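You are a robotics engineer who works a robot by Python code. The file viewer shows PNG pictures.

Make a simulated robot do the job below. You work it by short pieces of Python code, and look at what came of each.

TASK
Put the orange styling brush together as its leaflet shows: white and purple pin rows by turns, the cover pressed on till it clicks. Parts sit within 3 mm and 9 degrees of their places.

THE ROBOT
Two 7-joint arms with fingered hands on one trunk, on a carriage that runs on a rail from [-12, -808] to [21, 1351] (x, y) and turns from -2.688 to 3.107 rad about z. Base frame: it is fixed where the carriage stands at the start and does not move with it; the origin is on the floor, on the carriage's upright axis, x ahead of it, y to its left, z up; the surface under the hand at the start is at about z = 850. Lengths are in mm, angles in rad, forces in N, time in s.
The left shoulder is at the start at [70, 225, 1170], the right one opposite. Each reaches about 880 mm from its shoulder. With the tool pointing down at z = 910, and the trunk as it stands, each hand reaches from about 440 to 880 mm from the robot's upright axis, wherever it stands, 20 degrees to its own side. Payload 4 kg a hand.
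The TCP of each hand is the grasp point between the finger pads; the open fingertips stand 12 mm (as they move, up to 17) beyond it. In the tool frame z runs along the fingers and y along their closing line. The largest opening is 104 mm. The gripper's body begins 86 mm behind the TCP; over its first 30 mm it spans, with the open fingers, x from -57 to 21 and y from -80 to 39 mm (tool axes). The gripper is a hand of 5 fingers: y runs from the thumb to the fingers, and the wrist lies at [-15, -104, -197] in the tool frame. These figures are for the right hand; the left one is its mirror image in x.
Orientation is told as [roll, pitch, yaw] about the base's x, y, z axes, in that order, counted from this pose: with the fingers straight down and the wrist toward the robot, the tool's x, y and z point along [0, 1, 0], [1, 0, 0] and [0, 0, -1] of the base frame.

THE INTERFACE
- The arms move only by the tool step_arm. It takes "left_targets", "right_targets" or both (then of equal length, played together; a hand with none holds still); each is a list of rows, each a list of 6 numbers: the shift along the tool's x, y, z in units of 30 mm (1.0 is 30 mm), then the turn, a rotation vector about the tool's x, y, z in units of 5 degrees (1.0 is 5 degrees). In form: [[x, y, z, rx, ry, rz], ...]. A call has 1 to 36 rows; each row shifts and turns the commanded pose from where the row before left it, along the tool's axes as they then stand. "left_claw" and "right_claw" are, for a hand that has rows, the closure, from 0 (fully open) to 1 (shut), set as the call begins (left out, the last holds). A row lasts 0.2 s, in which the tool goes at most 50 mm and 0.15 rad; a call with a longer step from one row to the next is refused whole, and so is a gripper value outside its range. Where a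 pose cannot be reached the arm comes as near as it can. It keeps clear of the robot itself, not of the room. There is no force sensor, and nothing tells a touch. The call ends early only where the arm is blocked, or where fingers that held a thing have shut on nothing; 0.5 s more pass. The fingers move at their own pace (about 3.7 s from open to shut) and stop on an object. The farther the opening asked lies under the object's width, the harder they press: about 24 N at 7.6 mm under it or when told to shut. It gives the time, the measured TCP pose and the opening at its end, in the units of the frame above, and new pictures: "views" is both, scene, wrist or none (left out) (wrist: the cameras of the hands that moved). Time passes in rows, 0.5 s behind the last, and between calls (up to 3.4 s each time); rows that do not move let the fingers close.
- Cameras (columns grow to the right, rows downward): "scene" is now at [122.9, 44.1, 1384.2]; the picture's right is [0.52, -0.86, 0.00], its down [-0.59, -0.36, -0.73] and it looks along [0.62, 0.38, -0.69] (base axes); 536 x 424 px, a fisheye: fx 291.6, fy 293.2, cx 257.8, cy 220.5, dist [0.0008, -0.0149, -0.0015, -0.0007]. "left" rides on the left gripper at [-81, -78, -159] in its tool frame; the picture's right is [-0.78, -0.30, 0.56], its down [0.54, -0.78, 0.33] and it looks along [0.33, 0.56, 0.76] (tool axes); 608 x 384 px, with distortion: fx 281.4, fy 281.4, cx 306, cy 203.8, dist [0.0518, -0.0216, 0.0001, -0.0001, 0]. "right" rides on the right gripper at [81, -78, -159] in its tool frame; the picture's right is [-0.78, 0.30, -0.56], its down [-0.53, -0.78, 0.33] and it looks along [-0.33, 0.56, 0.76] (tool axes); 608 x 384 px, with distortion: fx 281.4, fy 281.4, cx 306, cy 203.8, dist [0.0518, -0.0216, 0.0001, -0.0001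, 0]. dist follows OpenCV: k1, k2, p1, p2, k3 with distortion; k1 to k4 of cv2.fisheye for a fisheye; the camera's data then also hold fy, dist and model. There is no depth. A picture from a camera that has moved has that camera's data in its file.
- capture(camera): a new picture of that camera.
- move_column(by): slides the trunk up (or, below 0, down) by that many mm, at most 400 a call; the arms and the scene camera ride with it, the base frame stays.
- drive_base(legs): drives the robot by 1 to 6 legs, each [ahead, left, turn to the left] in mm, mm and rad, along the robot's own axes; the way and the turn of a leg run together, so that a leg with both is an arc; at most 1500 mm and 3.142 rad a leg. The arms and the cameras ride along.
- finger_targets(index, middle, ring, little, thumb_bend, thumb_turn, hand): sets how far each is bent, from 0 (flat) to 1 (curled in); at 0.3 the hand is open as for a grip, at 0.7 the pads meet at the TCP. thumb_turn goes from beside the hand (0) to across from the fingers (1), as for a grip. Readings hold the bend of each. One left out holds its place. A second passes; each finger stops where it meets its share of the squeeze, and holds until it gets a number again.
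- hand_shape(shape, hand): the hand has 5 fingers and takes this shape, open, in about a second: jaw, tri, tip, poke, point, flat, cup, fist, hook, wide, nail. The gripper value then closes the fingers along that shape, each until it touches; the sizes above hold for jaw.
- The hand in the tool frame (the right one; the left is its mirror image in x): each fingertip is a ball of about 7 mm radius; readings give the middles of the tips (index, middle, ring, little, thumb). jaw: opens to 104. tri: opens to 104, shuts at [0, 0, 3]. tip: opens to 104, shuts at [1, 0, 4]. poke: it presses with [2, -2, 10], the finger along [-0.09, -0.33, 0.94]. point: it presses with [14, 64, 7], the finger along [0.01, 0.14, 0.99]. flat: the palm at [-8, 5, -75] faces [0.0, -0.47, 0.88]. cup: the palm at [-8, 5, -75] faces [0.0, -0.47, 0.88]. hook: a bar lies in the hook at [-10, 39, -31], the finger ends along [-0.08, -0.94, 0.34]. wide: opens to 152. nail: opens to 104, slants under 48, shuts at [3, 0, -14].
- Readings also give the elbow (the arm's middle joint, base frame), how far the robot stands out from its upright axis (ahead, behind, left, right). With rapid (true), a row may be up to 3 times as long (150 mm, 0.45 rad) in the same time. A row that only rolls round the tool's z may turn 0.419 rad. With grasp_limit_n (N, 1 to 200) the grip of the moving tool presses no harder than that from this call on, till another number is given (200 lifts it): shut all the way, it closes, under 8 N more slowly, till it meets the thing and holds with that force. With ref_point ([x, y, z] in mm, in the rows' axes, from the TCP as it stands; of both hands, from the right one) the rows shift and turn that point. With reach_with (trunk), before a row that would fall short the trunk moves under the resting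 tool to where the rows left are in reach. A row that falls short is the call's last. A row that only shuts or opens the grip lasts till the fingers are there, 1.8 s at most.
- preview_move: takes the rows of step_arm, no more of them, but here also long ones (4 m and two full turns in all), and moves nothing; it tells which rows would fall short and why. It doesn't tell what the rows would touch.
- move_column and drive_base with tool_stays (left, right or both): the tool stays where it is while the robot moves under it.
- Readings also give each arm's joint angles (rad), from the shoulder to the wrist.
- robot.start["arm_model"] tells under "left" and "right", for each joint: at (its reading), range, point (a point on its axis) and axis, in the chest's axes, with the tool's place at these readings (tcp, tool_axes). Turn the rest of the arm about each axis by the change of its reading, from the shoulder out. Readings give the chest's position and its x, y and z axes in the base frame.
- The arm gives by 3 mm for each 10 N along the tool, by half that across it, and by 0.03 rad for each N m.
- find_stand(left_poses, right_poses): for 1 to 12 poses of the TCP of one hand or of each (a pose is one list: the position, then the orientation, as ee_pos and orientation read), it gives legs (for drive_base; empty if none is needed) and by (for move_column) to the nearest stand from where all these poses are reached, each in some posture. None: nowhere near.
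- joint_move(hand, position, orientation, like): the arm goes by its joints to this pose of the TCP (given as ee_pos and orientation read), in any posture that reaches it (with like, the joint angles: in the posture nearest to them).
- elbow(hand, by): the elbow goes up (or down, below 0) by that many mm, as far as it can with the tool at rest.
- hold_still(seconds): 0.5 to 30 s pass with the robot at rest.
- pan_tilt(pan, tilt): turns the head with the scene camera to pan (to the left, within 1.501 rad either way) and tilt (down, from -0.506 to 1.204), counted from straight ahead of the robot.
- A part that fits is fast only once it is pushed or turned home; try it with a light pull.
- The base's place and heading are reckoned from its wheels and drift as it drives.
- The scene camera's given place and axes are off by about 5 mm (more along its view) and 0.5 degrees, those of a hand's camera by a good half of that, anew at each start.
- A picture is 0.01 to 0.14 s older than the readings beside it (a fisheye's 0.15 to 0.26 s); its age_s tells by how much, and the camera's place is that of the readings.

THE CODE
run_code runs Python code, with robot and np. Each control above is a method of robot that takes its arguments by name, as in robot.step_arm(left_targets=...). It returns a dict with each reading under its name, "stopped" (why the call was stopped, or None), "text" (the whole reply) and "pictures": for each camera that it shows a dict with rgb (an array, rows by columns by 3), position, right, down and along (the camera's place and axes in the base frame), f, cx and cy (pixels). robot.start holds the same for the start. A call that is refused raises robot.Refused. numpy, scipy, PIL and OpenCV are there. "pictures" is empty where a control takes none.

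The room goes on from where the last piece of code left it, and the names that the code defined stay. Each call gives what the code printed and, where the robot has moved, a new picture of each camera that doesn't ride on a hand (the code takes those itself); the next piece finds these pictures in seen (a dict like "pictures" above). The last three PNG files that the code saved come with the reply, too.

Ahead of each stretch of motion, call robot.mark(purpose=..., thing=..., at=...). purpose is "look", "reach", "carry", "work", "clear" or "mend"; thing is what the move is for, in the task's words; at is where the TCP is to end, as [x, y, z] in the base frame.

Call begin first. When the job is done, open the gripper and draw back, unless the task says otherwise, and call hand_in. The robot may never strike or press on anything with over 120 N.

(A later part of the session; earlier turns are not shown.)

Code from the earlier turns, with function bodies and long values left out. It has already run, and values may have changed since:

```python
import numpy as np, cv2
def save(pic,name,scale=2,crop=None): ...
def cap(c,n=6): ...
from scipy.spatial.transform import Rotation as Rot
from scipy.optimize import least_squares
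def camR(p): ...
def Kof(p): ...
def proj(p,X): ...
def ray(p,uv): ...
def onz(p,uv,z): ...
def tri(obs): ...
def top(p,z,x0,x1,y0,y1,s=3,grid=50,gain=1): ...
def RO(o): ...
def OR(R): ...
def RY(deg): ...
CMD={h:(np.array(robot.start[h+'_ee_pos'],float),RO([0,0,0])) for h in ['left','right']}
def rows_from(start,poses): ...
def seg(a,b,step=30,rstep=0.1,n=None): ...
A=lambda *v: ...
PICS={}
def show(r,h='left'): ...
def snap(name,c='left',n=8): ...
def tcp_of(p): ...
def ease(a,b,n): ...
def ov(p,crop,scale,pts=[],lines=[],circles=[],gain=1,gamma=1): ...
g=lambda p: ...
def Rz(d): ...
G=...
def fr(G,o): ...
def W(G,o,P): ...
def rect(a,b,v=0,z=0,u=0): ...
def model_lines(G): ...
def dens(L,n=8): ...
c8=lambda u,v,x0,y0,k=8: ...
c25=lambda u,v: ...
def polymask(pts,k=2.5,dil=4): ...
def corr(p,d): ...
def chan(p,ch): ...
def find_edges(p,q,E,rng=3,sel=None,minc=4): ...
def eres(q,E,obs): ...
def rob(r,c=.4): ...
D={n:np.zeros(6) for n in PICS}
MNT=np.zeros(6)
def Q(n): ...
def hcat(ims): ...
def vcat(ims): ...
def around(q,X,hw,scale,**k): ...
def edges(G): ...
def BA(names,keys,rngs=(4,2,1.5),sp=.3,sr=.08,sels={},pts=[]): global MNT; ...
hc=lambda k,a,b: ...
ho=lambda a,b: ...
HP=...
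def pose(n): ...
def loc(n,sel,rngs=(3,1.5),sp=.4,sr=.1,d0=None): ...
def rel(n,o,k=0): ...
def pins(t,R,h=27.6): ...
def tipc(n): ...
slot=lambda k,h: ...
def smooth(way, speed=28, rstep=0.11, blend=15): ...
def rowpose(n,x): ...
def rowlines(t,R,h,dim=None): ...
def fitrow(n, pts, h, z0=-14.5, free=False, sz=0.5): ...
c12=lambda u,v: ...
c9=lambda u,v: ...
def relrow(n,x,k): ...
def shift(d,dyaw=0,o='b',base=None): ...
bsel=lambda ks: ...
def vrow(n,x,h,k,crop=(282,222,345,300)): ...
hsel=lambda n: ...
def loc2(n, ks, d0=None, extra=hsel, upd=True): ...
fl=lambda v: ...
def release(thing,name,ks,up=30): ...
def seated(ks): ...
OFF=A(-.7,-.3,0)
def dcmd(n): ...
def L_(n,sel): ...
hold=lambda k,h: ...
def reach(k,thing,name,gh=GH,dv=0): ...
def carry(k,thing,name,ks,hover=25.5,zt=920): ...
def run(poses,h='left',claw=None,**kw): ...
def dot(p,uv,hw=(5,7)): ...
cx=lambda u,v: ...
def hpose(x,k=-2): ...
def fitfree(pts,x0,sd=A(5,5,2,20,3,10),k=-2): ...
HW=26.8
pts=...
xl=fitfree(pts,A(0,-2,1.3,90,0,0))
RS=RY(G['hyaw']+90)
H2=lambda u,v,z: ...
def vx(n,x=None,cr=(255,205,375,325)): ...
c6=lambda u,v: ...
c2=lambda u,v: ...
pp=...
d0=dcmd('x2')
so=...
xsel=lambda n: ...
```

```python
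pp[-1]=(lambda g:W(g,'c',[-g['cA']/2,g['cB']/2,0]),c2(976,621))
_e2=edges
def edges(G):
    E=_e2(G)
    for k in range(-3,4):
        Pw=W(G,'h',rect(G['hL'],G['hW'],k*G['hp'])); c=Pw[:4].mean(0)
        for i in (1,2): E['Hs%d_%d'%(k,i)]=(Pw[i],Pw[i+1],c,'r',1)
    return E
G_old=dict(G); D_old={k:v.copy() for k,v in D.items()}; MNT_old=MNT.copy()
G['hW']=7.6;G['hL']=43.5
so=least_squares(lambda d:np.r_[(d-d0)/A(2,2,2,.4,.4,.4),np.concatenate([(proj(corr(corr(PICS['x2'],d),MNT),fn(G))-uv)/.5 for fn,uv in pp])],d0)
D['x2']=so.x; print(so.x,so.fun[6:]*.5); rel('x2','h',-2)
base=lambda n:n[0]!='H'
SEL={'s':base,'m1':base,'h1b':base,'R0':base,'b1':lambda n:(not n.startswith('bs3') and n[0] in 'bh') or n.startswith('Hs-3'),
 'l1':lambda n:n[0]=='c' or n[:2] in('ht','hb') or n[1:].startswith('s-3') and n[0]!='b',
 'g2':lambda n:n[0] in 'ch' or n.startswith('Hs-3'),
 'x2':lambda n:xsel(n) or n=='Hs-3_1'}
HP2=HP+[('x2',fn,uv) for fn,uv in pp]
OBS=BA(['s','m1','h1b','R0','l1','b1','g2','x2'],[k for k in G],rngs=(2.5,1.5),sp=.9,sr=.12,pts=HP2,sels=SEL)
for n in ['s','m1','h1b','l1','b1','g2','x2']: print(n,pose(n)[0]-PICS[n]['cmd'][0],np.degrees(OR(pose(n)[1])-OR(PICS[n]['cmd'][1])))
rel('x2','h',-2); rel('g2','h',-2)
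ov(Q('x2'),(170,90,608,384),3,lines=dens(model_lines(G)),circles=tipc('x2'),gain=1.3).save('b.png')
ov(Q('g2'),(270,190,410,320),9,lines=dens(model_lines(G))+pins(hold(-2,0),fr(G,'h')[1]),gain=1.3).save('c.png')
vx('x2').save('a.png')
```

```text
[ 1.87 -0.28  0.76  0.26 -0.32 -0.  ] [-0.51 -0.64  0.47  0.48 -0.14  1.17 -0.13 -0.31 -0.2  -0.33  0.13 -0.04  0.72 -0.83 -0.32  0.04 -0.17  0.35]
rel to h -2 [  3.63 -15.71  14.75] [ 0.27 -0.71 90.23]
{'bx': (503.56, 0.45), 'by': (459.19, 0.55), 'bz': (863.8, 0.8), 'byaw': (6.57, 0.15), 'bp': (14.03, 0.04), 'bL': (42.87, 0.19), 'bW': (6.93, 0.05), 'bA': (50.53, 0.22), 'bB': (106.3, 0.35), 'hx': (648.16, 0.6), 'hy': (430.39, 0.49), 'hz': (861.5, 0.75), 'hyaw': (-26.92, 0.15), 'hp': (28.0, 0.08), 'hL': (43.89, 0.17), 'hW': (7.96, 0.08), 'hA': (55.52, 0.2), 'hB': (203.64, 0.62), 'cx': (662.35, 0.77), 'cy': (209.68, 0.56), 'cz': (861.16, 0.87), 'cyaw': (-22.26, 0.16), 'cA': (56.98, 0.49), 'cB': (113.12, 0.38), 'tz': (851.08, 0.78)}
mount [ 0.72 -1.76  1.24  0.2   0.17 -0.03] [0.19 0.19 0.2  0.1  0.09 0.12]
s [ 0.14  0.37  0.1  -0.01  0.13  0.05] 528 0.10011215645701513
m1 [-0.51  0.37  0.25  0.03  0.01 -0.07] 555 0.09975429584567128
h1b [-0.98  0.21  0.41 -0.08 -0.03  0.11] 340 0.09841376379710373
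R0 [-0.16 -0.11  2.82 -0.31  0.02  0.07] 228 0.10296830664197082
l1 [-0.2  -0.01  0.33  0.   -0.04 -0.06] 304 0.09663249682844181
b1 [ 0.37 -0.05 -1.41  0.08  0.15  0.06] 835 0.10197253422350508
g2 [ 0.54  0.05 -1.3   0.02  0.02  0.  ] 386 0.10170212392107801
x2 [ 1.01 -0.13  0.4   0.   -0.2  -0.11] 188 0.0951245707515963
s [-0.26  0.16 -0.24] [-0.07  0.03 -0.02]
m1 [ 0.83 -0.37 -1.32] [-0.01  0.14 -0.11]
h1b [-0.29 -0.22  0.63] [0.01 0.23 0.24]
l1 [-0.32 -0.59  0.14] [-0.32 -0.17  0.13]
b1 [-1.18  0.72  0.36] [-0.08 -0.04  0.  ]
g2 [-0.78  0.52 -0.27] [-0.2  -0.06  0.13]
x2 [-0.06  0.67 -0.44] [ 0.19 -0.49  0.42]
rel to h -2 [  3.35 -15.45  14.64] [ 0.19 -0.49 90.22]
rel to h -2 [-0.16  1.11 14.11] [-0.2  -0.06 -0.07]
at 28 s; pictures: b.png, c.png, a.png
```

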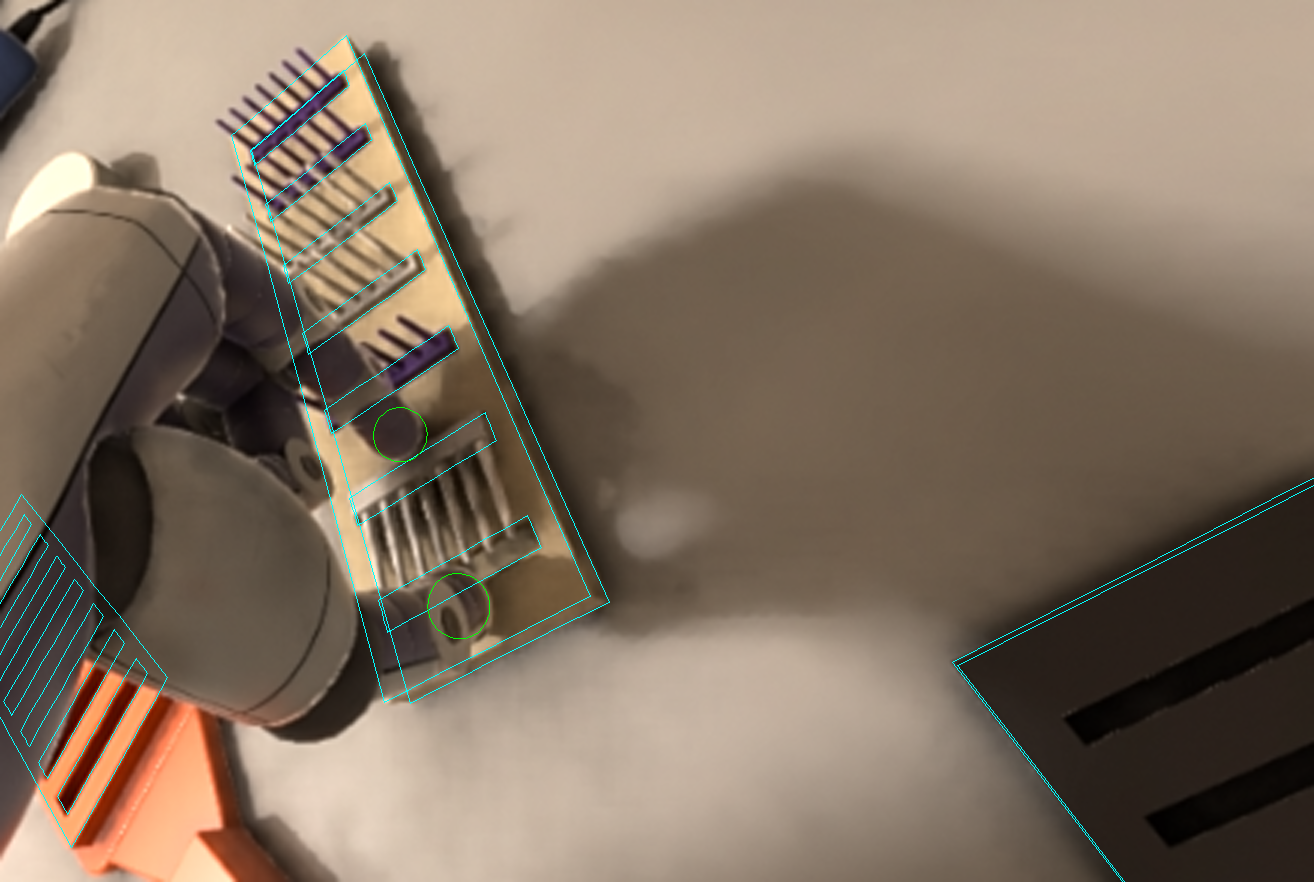

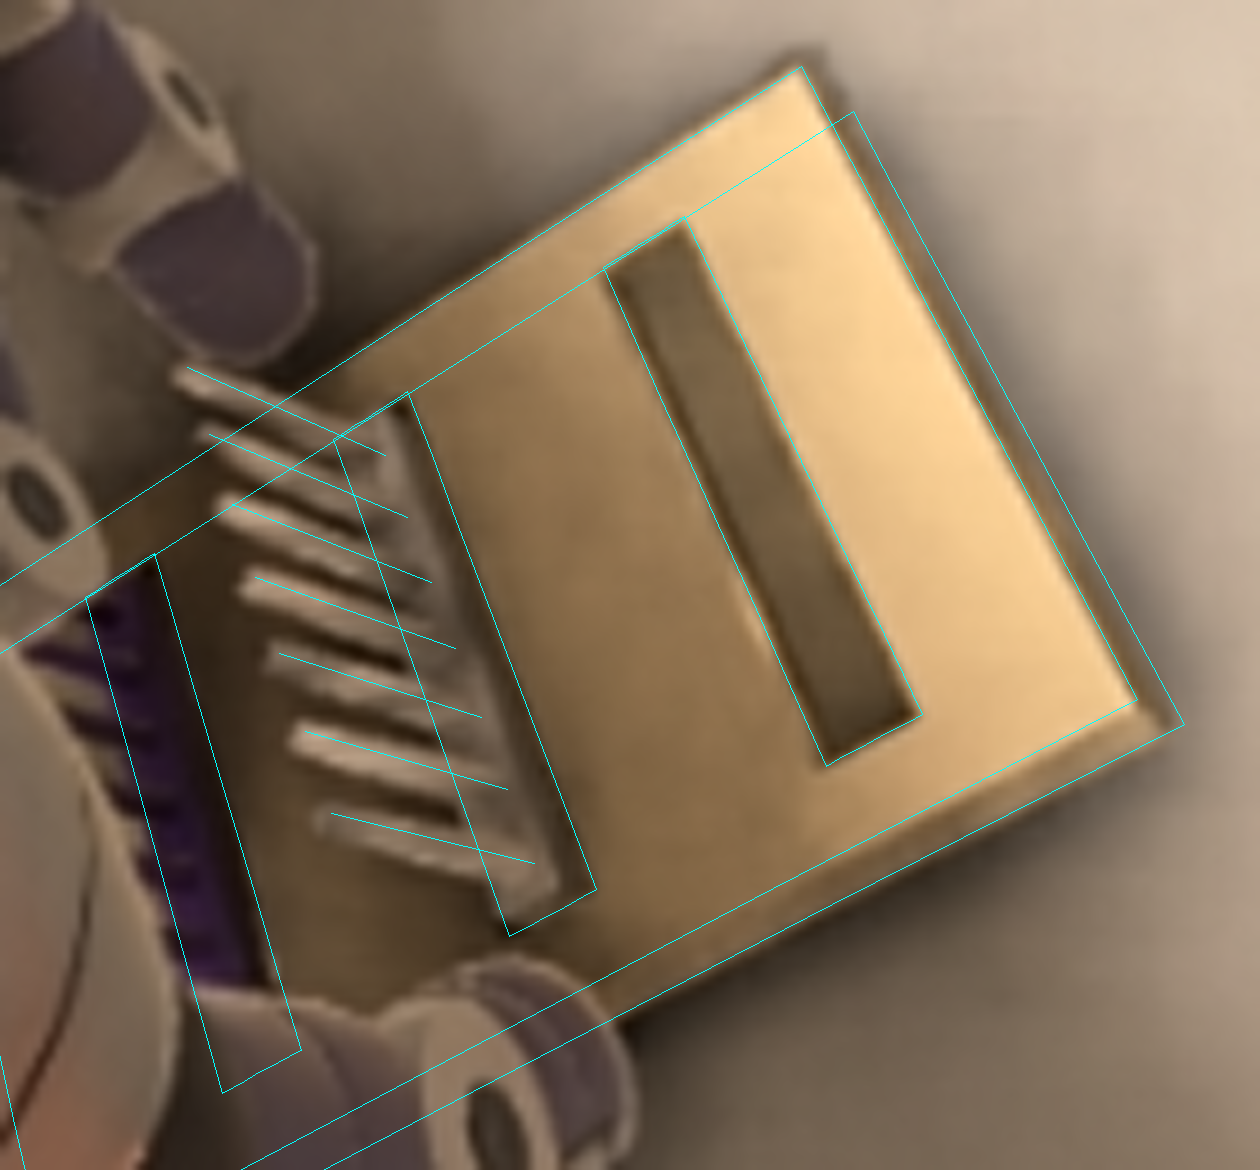

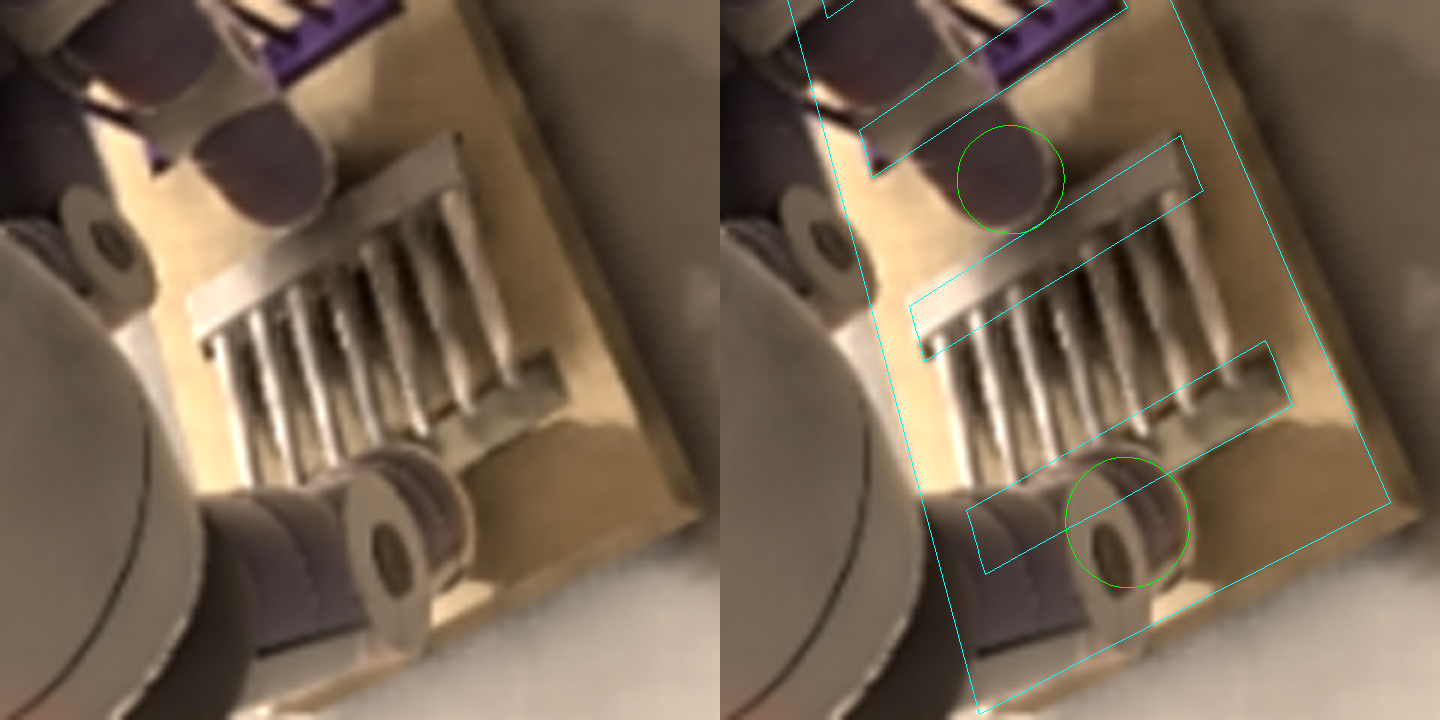

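```python
OFF=A(-.45,.2,0); RH=RY(G['hyaw']); RB=RY(G['byaw'])
L_('x1',lambda n:n[0]=='c' or n[:2] in('ht','hb') or n[:3] in('hs3','hs2','hs0')); D['R3']=D['R0'].copy()
pts2=pts+[('x2',(20.5,2.5,-6),c6(448,136)),('x2',(20.5,2.5,0),c6(463,175)),('x2',(-20.5,2.5,-6),c6(183,300)),('x2',(-20.5,2.5,0),c6(197,338)),('x2',(18,0,HW),c6(511,378)),('x2',(12,0,HW),c6(467,405)),('x2',(6,0,HW),c6(425,432))]
xl=fitfree(pts2,A(0,-2,1.3,80,0,0))
def hrel(X,k=-2): return fr(G,'h')[1].T@(X-hold(k,0))
def desc(x):
    t,R=hpose(x)
    for nm,P in dict(C=(0,2.5,-6),D=(0,-2.5,-6),topup=(0,2.5,0),toplow=(0,-2.5,0),tip=(0,0,HW)).items(): print(nm,hrel(t+R@A(*P)))
desc(xl); print([hrel(c[0]) for c in tipc('x2')])
vx('x2',xl).save('a.png')
```

```text
x1 D [ 0.82 -0.6  -0.53  0.03  0.01 -0.13] 276 med 0.1 tcp [610.36 391.38 919.24] [ -0.14  -0.22 -23.92] tcp-cmd [-0.94  0.78  0.14]
[-0.07 -1.69 -0.48 77.44  0.02 -0.28] [0.18 0.17 0.36 0.74 0.8  0.35] 1.1345618680737948
C [-0.03  4.71  0.65]
D [-0.04  3.62 -4.23]
topup [-0.06 -1.15  1.96]
toplow [-0.07 -2.23 -2.92]
tip [ -0.19 -27.85   5.34]
[array([ 3.65,  5.09, 11.01]), array([  4.23, -38.62,  11.94])]
at 28 s; pictures: a.png
```

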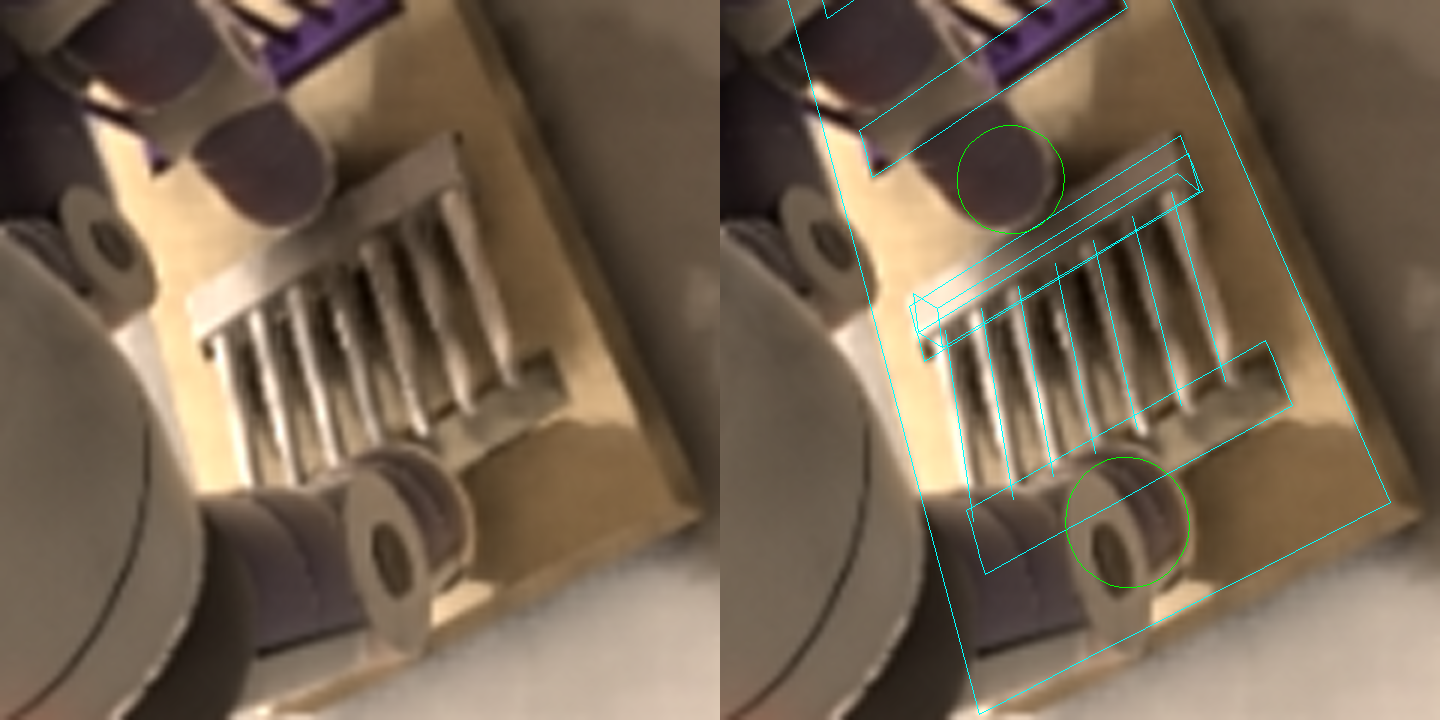

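```python
hs=lambda *d:shift(list(d),o='h')
run([hs(0,-.3,-2),hs(0,-.7,-3.6),hs(0,-1,-4.6)])
def LX(n):
    snap(n); loc(n,SEL['x2'],sp=.8,sr=.12,d0=dcmd(n)+D['x2']-dcmd('x2'),rngs=(2.5,1.5)); rel(n,'h',-2); print([hrel(c[0]) for c in tipc(n)])
LX('x3'); vx('x3',xl).save('a.png')
```

```text
t 28.7 stopped None | pos [617.8, 365.8, 873.1] cmd [618.41 363.61 871.98] | ori [ 0.06 -0.34 63.2 ] cmd [ 0.    0.   62.89] | gap 29.2
   tips [[0.0, 21.9, 4.3], [8.2, -4.3, -46.9], [25.9, -7.6, -55.6], [36.3, -7.6, -61.9], [-0.8, -23.2, 2.5]] bend [0.58, 0.93, 0.95, 0.96, 0.59, 1.0] chest [-0.4, -0.2, 1169.6]
x3 D [ 0.4  -1.31  0.52 -0.02 -0.22 -0.1 ] 180 med 0.09 tcp [618.25 364.17 872.79] [ 0.12 -0.57 63.29] tcp-cmd [-0.17  0.56  0.81]
rel to h -2 [  3.3  -16.59  11.28] [ 0.12 -0.57 90.21]
[array([3.22, 5.35, 7.2 ]), array([  4.18, -39.76,   8.55])]
at 29 s; pictures: scene, a.png
```

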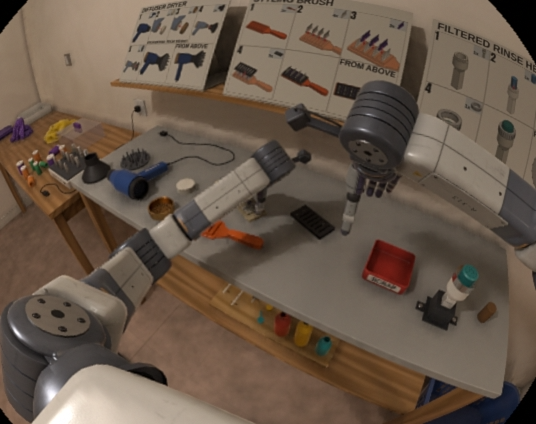

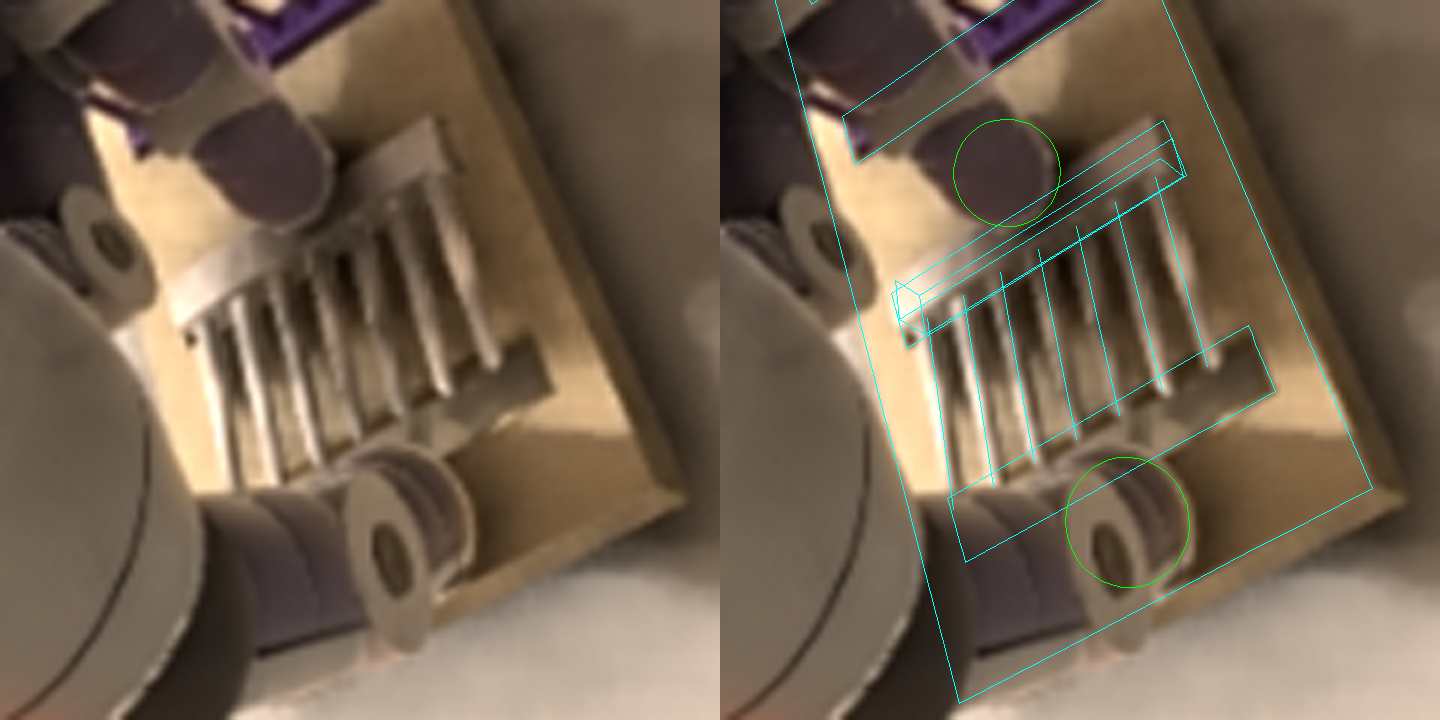

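```python
TH=A(-.3,-22.7,2.8)
t3,R3=pose('x3'); print('thumb',hrel(t3+R3@TH))
OX=A(-.1,.6,0)
def thumb_pose(v,z,pitch,u=3.5):
    ax=fr(G,'h')[1][:,0]; R=Rot.from_rotvec(ax*np.radians(pitch)).as_matrix()@RS
    return (hold(-2,0)+fr(G,'h')[1]@A(u,v,z)-R@TH-OX,R)
def arc(phi,pitch,re=6.4):
    a=np.radians(phi); Dv=4.4-min(4.1*np.tan(a),5*np.sin(a)); P=A(Dv,-4.2)+33.8*A(-np.cos(a),np.sin(a))+3.5*A(np.sin(a),np.cos(a))
    l=np.radians(-14+pitch); c=P-7.7*A(np.cos(l),np.sin(l))+(7.7-re)*A(np.cos(a),-np.sin(a)); return c[0],c[1],pitch
plan=[(-37,8.3,2.5),arc(13.5,4),arc(17,7),arc(21,10),arc(25,12.5),arc(28,14)]
plan2=[arc(33,17),arc(39,20),arc(44,22),(-22,20.5,22),(-16,20.5,22),(-12,20.5,22),(-9.5,20.5,22)]
print(np.array(plan+plan2))
print(robot.preview_move(left_targets=rows_from(CMD['left'],[thumb_pose(*a) for a in plan+plan2]))['text'])
run([thumb_pose(*a) for a in plan])
LX('x4'); vx('x4',xl).save('a.png')
```

```text
thumb [  3.68 -39.26   8.26]
[[-37.     8.3    2.5 ]
 [-34.95   8.13   4.  ]
 [-34.55   9.59   7.  ]
 [-33.94  11.25  10.  ]
 [-33.19  12.91  12.5 ]
 [-32.53  14.15  14.  ]
 [-31.3   16.03  17.  ]
 [-29.46  18.17  20.  ]
 [-27.65  19.82  22.  ]
 [-22.    20.5   22.  ]
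 [-16.    20.5   22.  ]
 [-12.    20.5   22.  ]
 [ -9.5   20.5   22.  ]]
every row is in reach
left fingertips at the last pose, as now bent (base frame): [[640.0, 408.0, 898.0], [614.0, 373.0, 935.0], [596.0, 375.0, 943.0], [585.0, 377.0, 948.0], [621.0, 370.0, 882.0]]
t 30.2 stopped None | pos [620.5, 367.6, 884.0] cmd [620.77 368.4  883.86] | ori [ -0.06 -14.09  63.14] cmd [  0.05 -14.    62.88] | gap 30.4
   tips [[0.0, 21.9, 4.3], [8.2, -4.3, -46.9], [25.9, -7.6, -55.6], [36.3, -7.6, -61.9], [-0.8, -23.2, 2.5]] bend [0.58, 0.93, 0.95, 0.96, 0.59, 1.0] chest [-0.3, -0.2, 1169.6]
x4 D [ 1.18 -0.73  0.8   0.07 -0.17 -0.05] 186 med 0.11 tcp [621.18 368.65 883.38] [ -0.08 -14.26  63.28] tcp-cmd [ 0.4   0.25 -0.48]
rel to h -2 [  3.88 -11.27  21.88] [ -0.08 -14.26  90.2 ]
[array([ 3.81, 11.02, 23.1 ]), array([  4.76, -33.13,  13.74])]
at 30 s; pictures: scene, a.png
```

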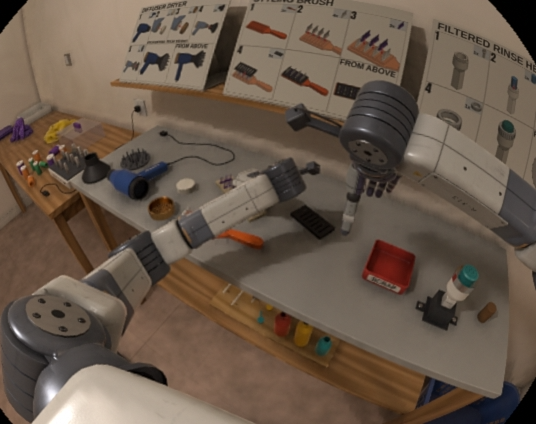

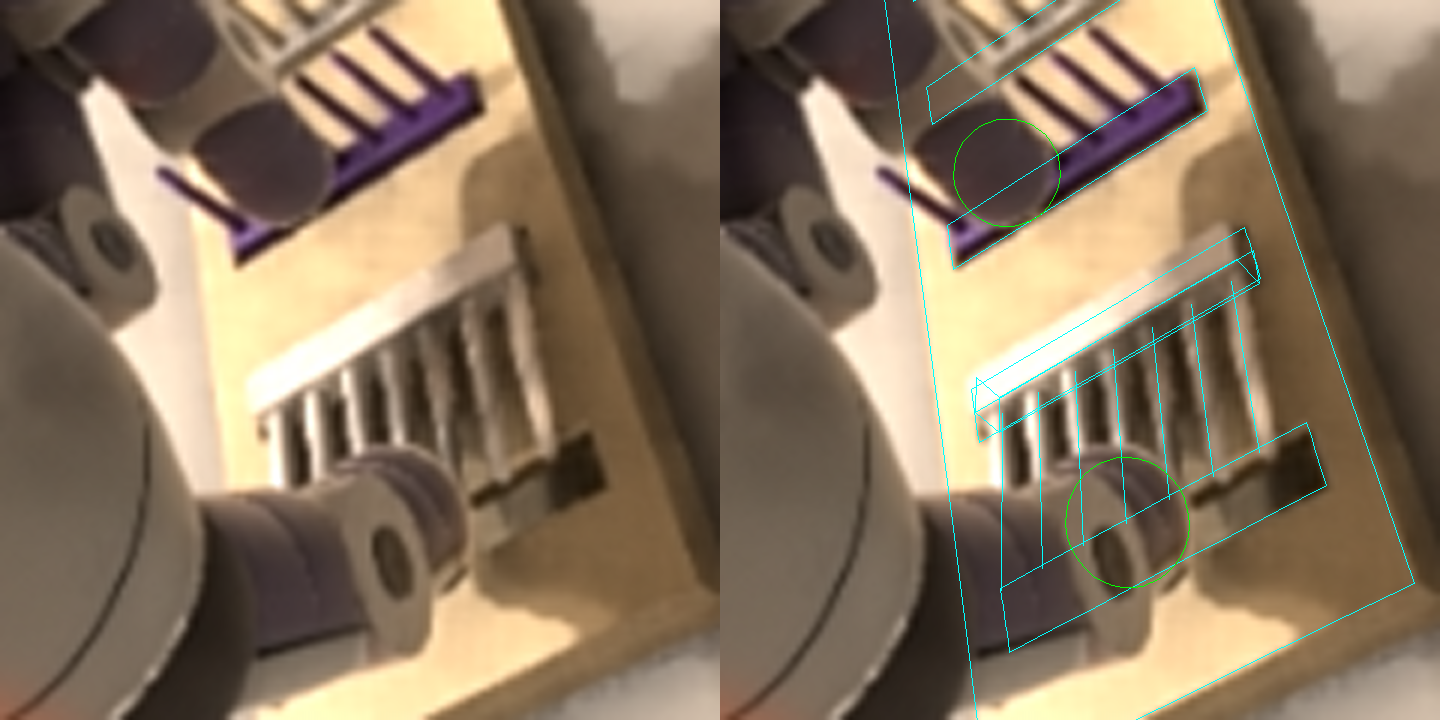

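```python
cr=(280,225,365,305)
hcat([ov(Q('x3'),(275,218,360,298),9,gain=1.3),ov(Q('x4'),cr,9,gain=1.3)]).save('a.png')
snap('R4','right'); D['R4']=D['R0'].copy(); ov(Q('R4'),(0,20,110,140),9,gain=1.5).save('c.png')
ov(Q('x1'),(320,200,420,290),14,gain=1.7).save('b.png')
```

```text
at 30 s; pictures: a.png, c.png, b.png
```

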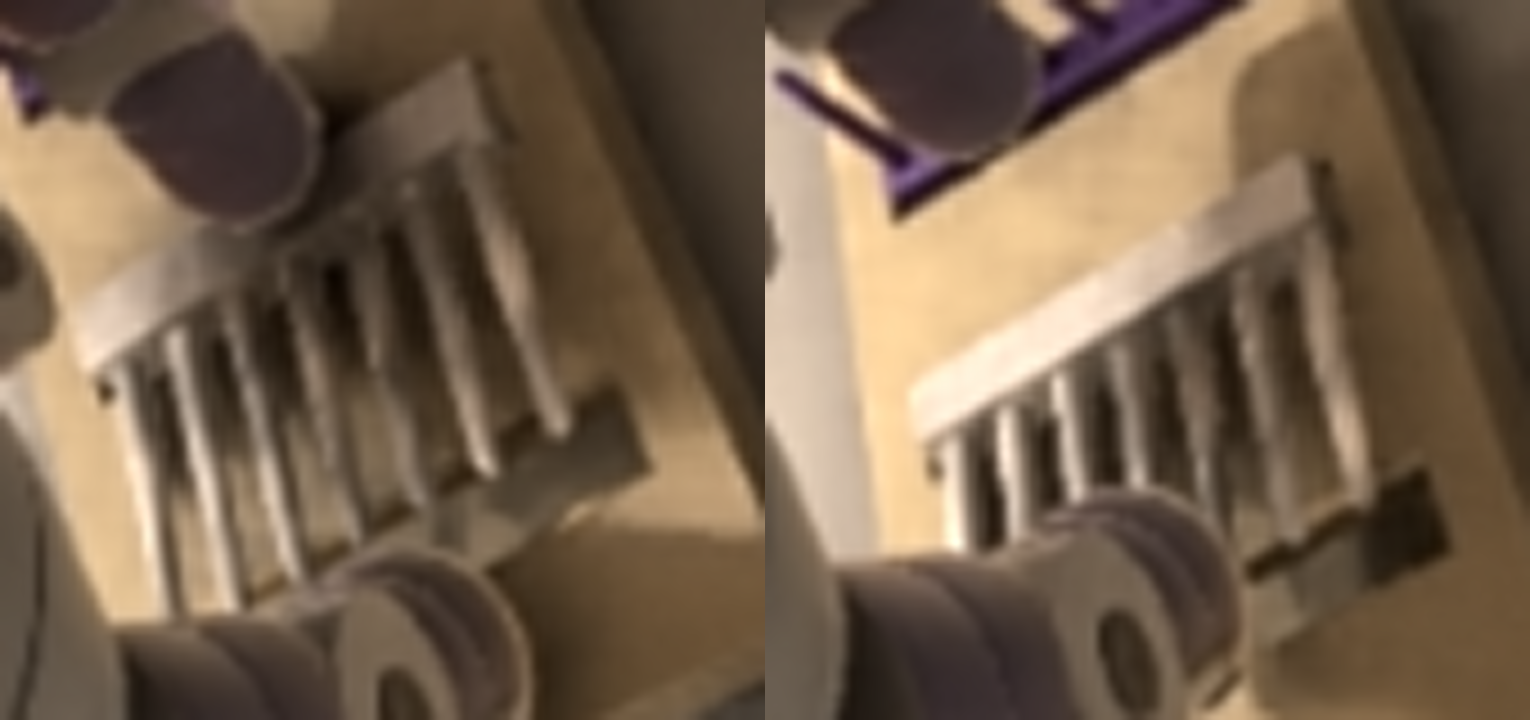

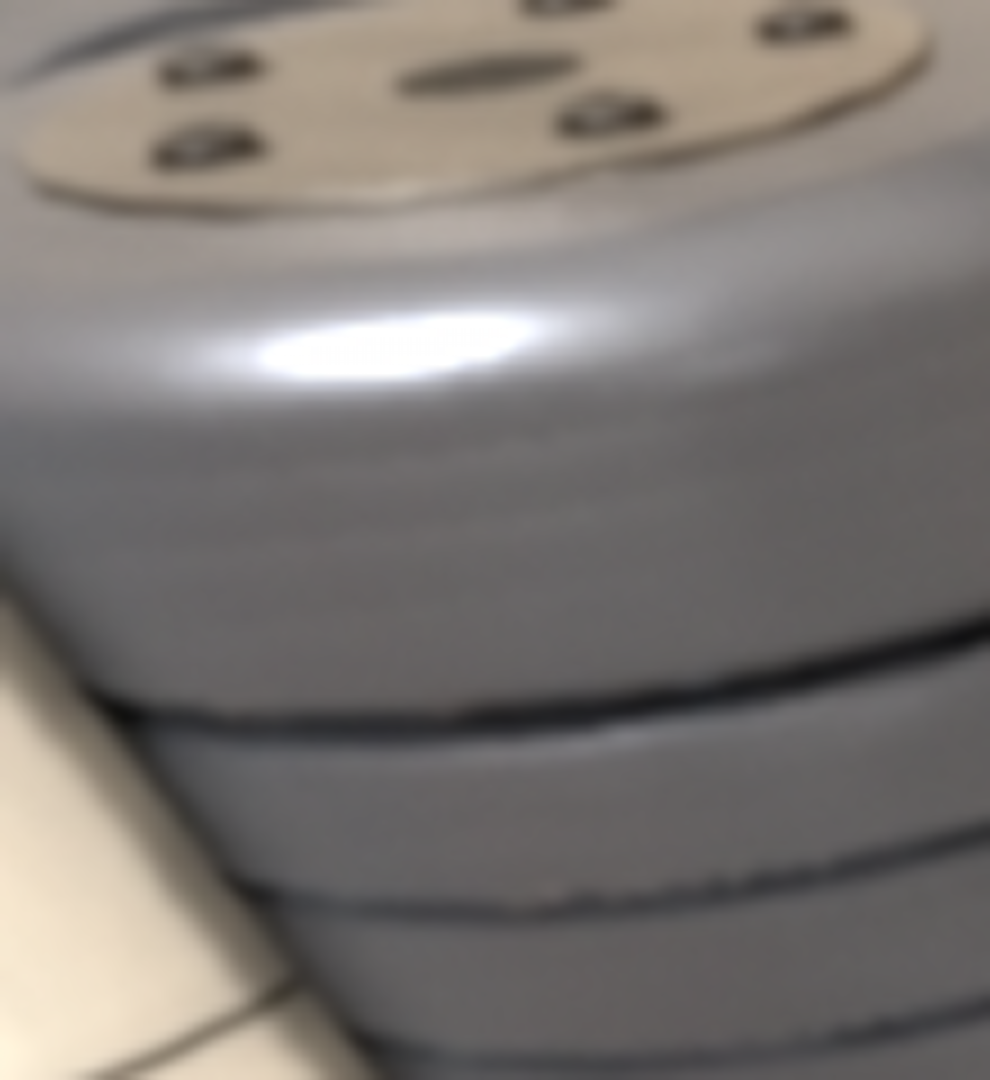

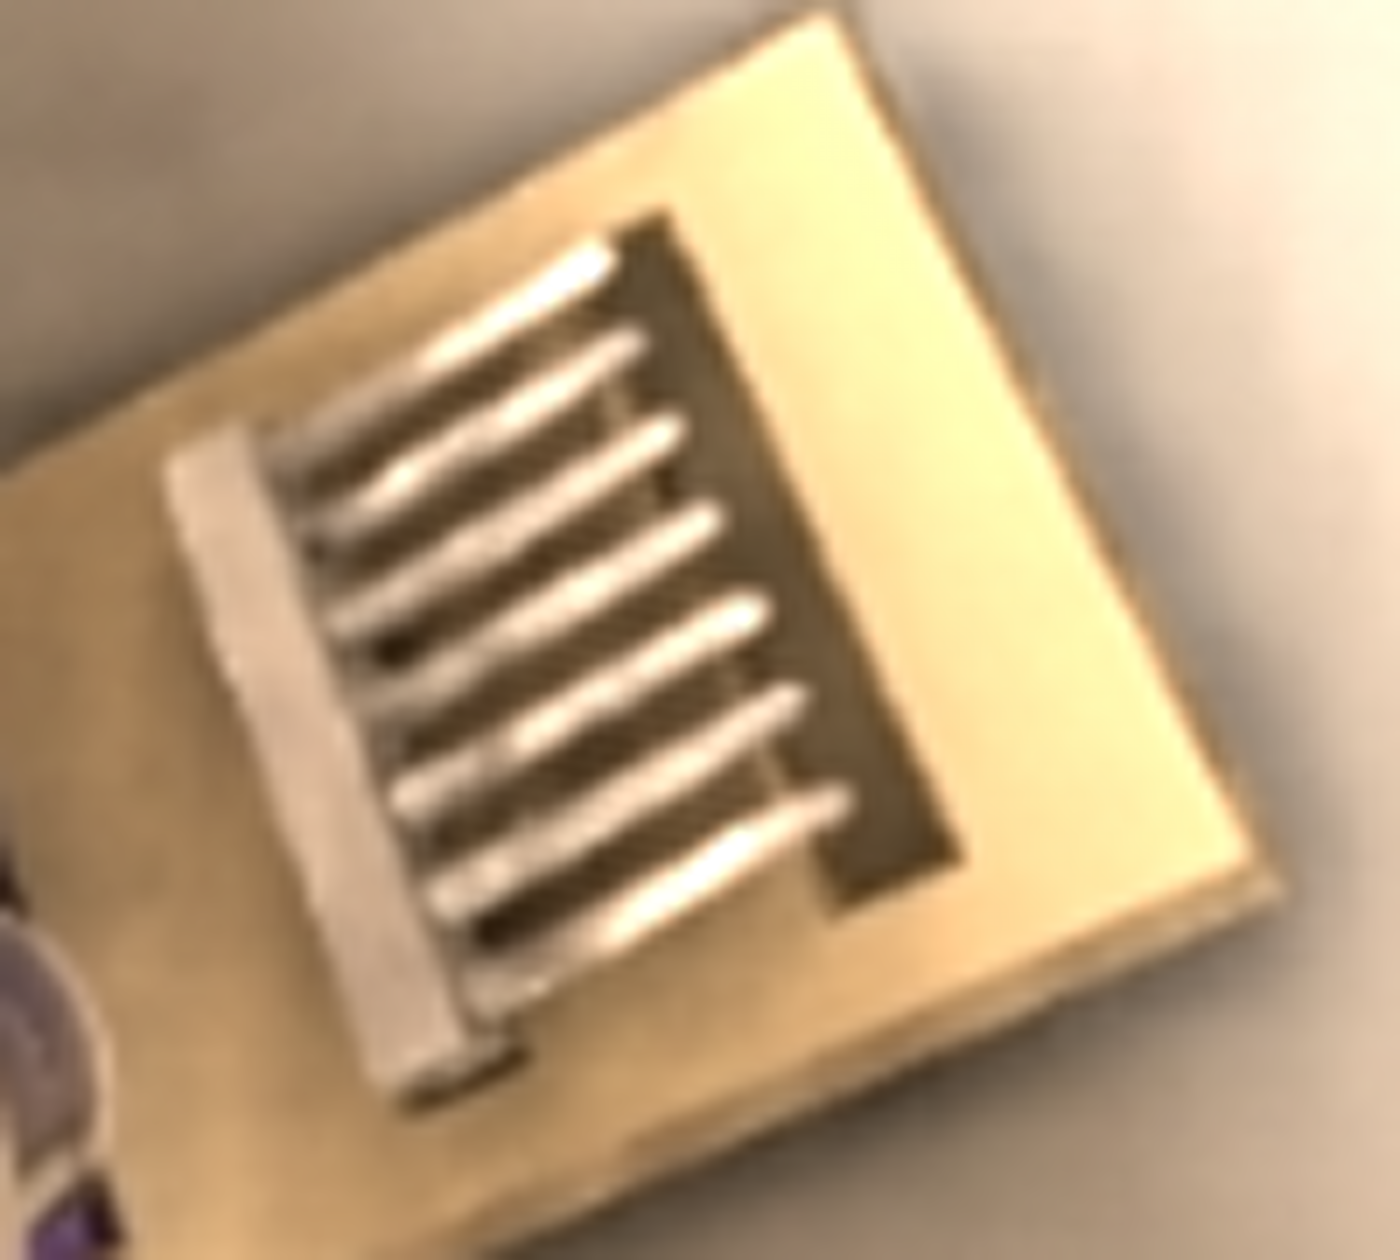

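```python
c14=lambda u,v:c8(u,v,320,200,14); c3=lambda u,v:c8(u,v,275,218,9); c4=lambda u,v:c8(u-765,v,280,225,9)
T={'Cfar':(c14(160,458),c6(448,136),c3(469,56),c4(1302,152)),'Tfar':(c14(243,420),c6(463,175),c3(492,114),c4(1320,204)),
   'Cnear':(c14(380,1085),c6(183,300),c3(71,325),c4(908,392)),'Tnear':(c14(470,1045),c6(197,338),c3(88,380),c4(921,445)),
   'tip6':(c14(613,247),c6(514,386),c3(566,437),c4(1364,506)),'tip5':(c14(645,335),c6(470,413),c3(489,477),c4(1294,543)),'tip4':(c14(684,421),c6(427,438),c3(424,509),None)}
for k,v in T.items():
    out=[]
    for n,uv in zip(('x2','x3','x4'),v[1:]):
        if uv is None: continue
        X,e=tri([(Q('x1'),v[0]),(Q(n),uv)]); out.append((hrel(X),round(float(np.abs(e).max()),2)))
    print(k,out)
# slot depth: far wall of the empty slot
hcat([ov(Q('x3'),(315,250,355,285),18,gain=1.8,lines=[W(G,'h',[[a,-80,-d],[a+3,-80,-d]]) for a,d in((-12,0),(-6,2),(0,3),(6,4),(12,5),(18,6))]),ov(Q('g2'),(335,235,375,280),16,gain=1.5,lines=[W(G,'h',[[a,-80,-d],[a+3,-80,-d]]) for a,d in((-20,0),(-16,2),(-12,3),(-8,4),(-4,5),(0,6))])]).save('a.png')
```

```text
Cfar [(array([21.51,  3.64,  2.85]), 0.44), (array([21.8 ,  4.05,  2.5 ]), 0.11), (array([21.39,  3.71,  3.13]), 0.24)]
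Tfar [(array([21.29, -2.12,  2.57]), 0.04), (array([21.61, -1.69,  2.15]), 0.31), (array([21.33, -1.95,  2.76]), 0.3)]
Cnear [(array([-20.79,   3.86,   2.93]), 0.29), (array([-20.89,   3.38,   2.75]), 0.94), (array([-20.81,   3.86,   2.72]), 0.43)]
Tnear [(array([-20.68,  -1.78,   2.33]), 0.05), (array([-20.84,  -2.23,   2.5 ]), 0.53), (array([-20.64,  -1.73,   2.19]), 0.06)]
tip6 [(array([ 18.31, -28.81,   4.85]), 0.18), (array([ 18.45, -28.7 ,   4.64]), 0.27), (array([ 18.46, -28.76,   4.62]), 0.19)]
tip5 [(array([ 12.21, -28.69,   4.72]), 0.25), (array([ 11.96, -28.62,   5.37]), 0.08), (array([ 12.31, -28.51,   4.57]), 0.06)]
tip4 [(array([  6.21, -28.74,   4.68]), 0.28), (array([  6.08, -28.44,   5.24]), 0.36)]
at 30 s; pictures: a.png
```

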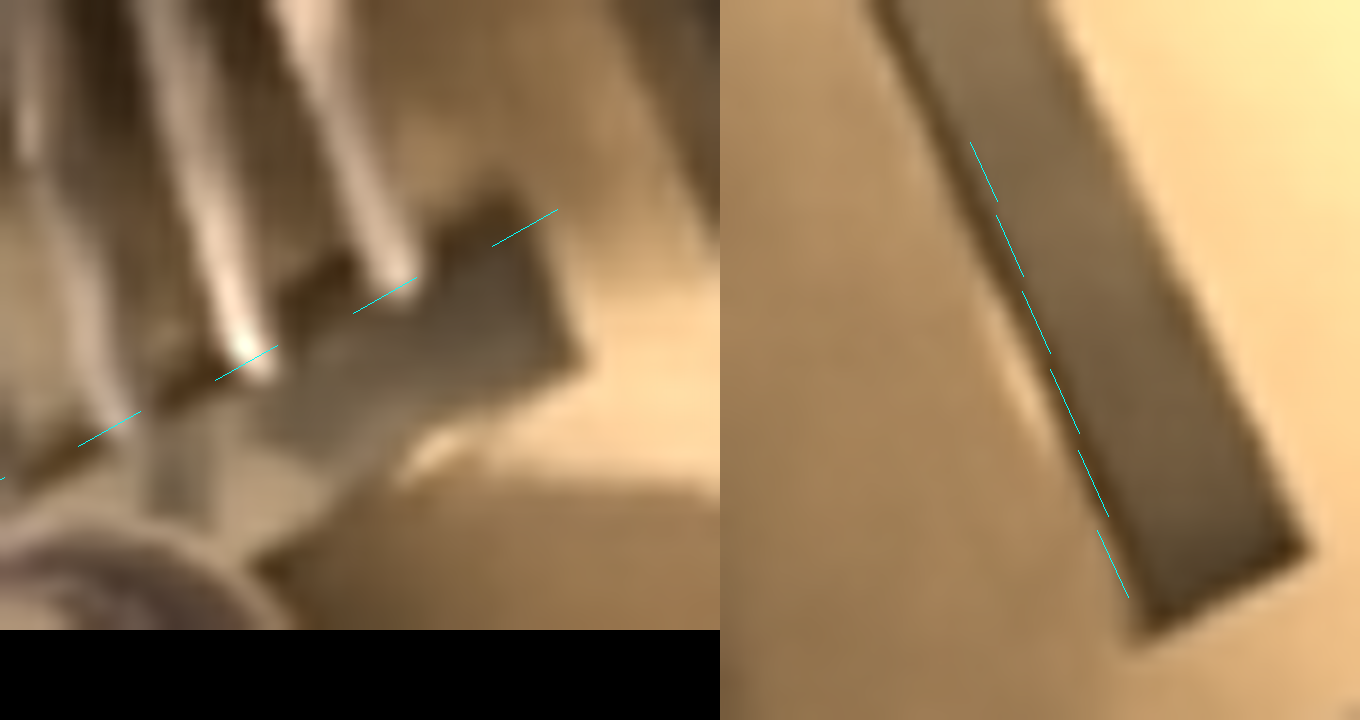

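```python
OX=A(.1,.4,0)
run([thumb_pose(*a,u=2.6) for a in [(-35.5,12.5,11),(-38,9.5,7),(-37.5,7.6,5),(-35.5,7.4,5),(-33.8,7.4,5)]])
def holder_moved(n):
    p=PICS[n]; x=np.r_[D[n],0,0,0]
    def gg(x):
        g=dict(G); g['hx']+=x[6];g['hy']+=x[7];g['hyaw']+=x[8]; return g
    for rng in (3,1.5):
        ob=find_edges(p,corr(corr(p,x[:6]),MNT),edges(gg(x)),rng,SEL['x2'])
        so=least_squares(lambda y:np.r_[(y-np.r_[D[n],0,0,0])/A(.8,.8,.8,.1,.1,.1,3,3,2),rob(eres(corr(corr(p,y[:6]),MNT),edges(gg(y)),ob))/.6],x); x=so.x
    print(n,'holder moved',fr(G,'h')[1].T@np.r_[x[6:8],0],x[8])
LX('x5'); holder_moved('x4'); holder_moved('x5')
for n in('x2','x3','x4','x5'): print(dot(PICS[n],(320,297.5),(4.5,8.5,.25)))
hcat([ov(Q('x5'),(275,218,360,303),9,gain=1.3),ov(Q('x5'),(275,218,360,303),9,gain=1.3,circles=tipc('x5'),pts=[H2(u,-28.7,4.7) for u in np.arange(-17.7,19,6)]+[H2(21.4,3.7,2.9),H2(-20.8,3.8,2.9)],lines=dens(model_lines(G)[8:16]))]).save('a.png')
```

```text
t 31.6 stopped None | pos [620.4, 367.6, 875.4] cmd [619.66 368.79 873.67] | ori [ 0.23 -5.1  63.14] cmd [ 0.02 -5.   62.89] | gap 30.6
   tips [[0.0, 21.9, 4.3], [8.2, -4.3, -46.9], [25.9, -7.6, -55.6], [36.3, -7.6, -61.9], [-0.8, -23.2, 2.5]] bend [0.58, 0.93, 0.95, 0.96, 0.59, 1.0] chest [-0.6, -0.5, 1169.6]
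x5 D [-0.23  0.61  1.15 -0.04 -0.19 -0.11] 210 med 0.09 tcp [620.48 368.72 874.61] [ 0.28 -5.26 63.2 ] tcp-cmd [ 0.82 -0.08  0.94]
rel to h -2 [  3.24 -11.53  13.11] [ 0.28 -5.26 90.11]
[array([ 3.17, 10.67, 10.83]), array([  4.07, -34.4 ,   8.49])]
x4 holder moved [ 0.   -0.34  0.  ] 0.18716861803199955
x5 holder moved [ 0.46 -0.18  0.  ] -0.14175188173603992
[319.68 297.89]
[319.7  297.92]
[319.75 298.14]
[319.94 299.1 ]
at 32 s; pictures: scene, a.png
```

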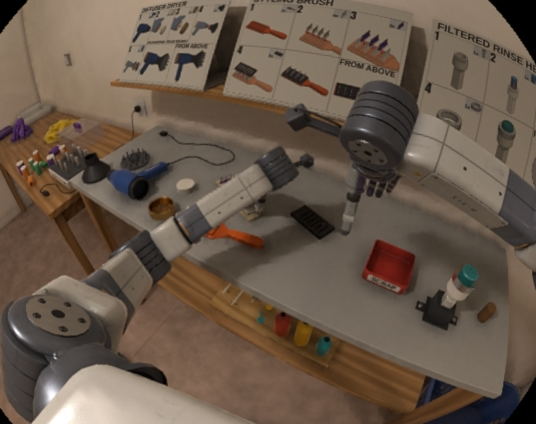

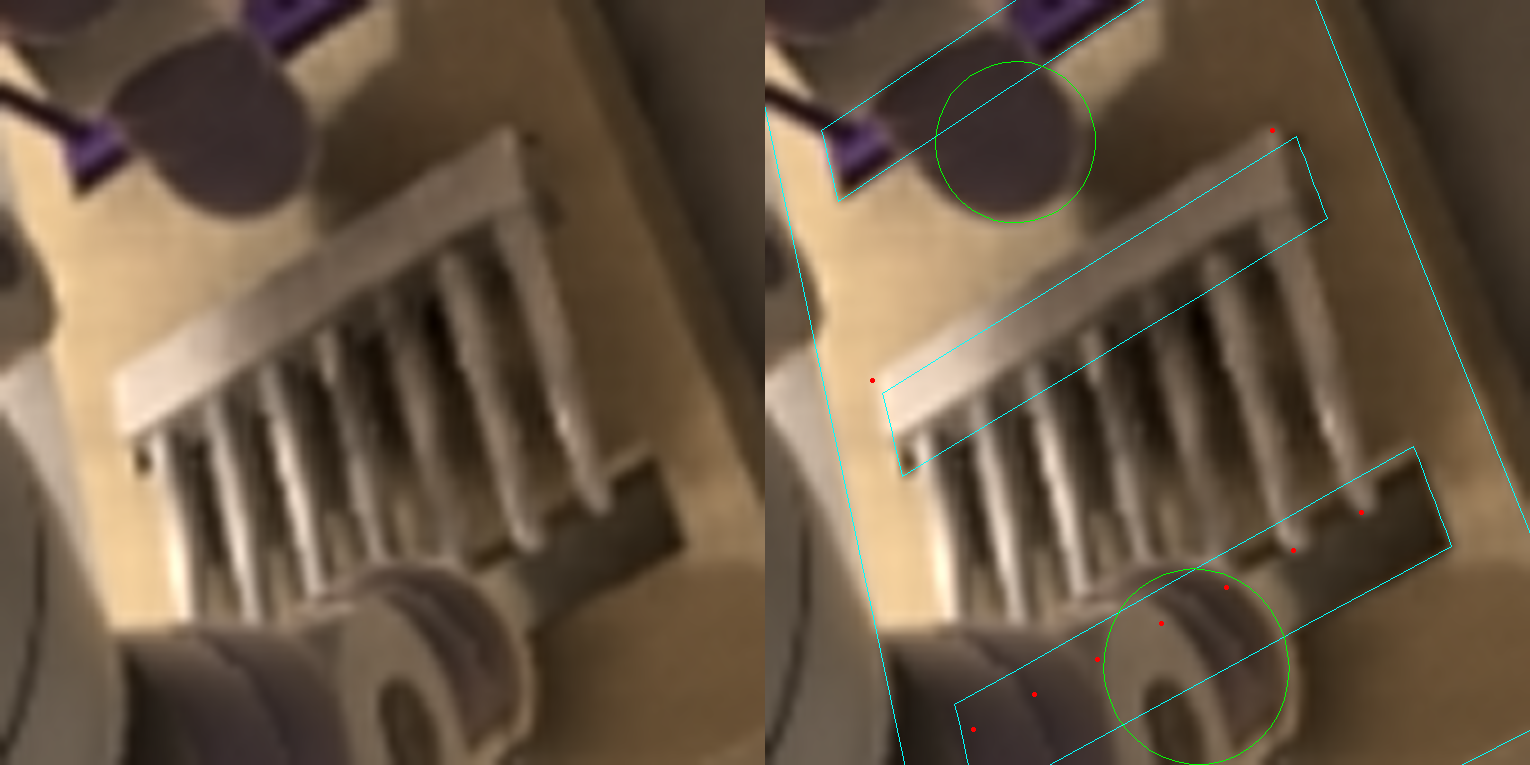

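```python
TH=A(-.3,-23.3,2.6)
def arc2(th,pitch,e):
    a=np.radians(th); P=A(4-32.9*np.cos(a),32.9*np.sin(a)); l=np.radians(-30+pitch)
    c=P-6.6*A(np.cos(l),np.sin(l))+e*A(np.cos(a),-np.sin(a)); return c[0],c[1],pitch
plan=[arc2(13,8,.5),arc2(18,12,.8),arc2(24,16,1),arc2(30,19,1.1),arc2(35,21,1.2)]
print(np.array(plan))
run([thumb_pose(*a,u=2.6) for a in plan])
LX('x6'); holder_moved('x6'); print(dot(PICS['x6'],(320,297.5),(4.5,8.5,.25)))
vx('x6',None).save('a.png')
```

```text
[[-33.69   9.76   8.  ]
 [-32.81  11.96  12.  ]
 [-31.55  14.57  16.  ]
 [-30.02  17.16  19.  ]
 [-28.49  19.21  21.  ]]
t 32.9 stopped None | pos [621.0, 371.1, 892.0] cmd [621.36 372.15 891.49] | ori [  0.23 -21.08  63.08] cmd [  0.07 -21.    62.87] | gap 30.0
   tips [[0.0, 21.9, 4.3], [8.2, -4.3, -46.9], [25.9, -7.6, -55.6], [36.3, -7.6, -61.9], [-0.4, -21.8, 3.0]] bend [0.58, 0.93, 0.95, 0.96, 0.59, 1.0] chest [-0.4, -0.3, 1170.3]
x6 D [ 1.37  0.95  3.15 -0.04 -0.27 -0.01] 234 med 0.15 tcp [619.66 372.87 890.31] [  0.44 -21.32  63.12] tcp-cmd [-1.7   0.72 -1.18]
rel to h -2 [ 0.63 -8.2  28.81] [  0.44 -21.32  90.04]
[array([ 0.58, 13.77, 32.76]), array([  1.02, -27.41,  18.09])]
x6 holder moved [-0.93  0.62  0.  ] -0.2636045935150541
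[319.74 297.4 ]
at 33 s; pictures: scene, a.png
```

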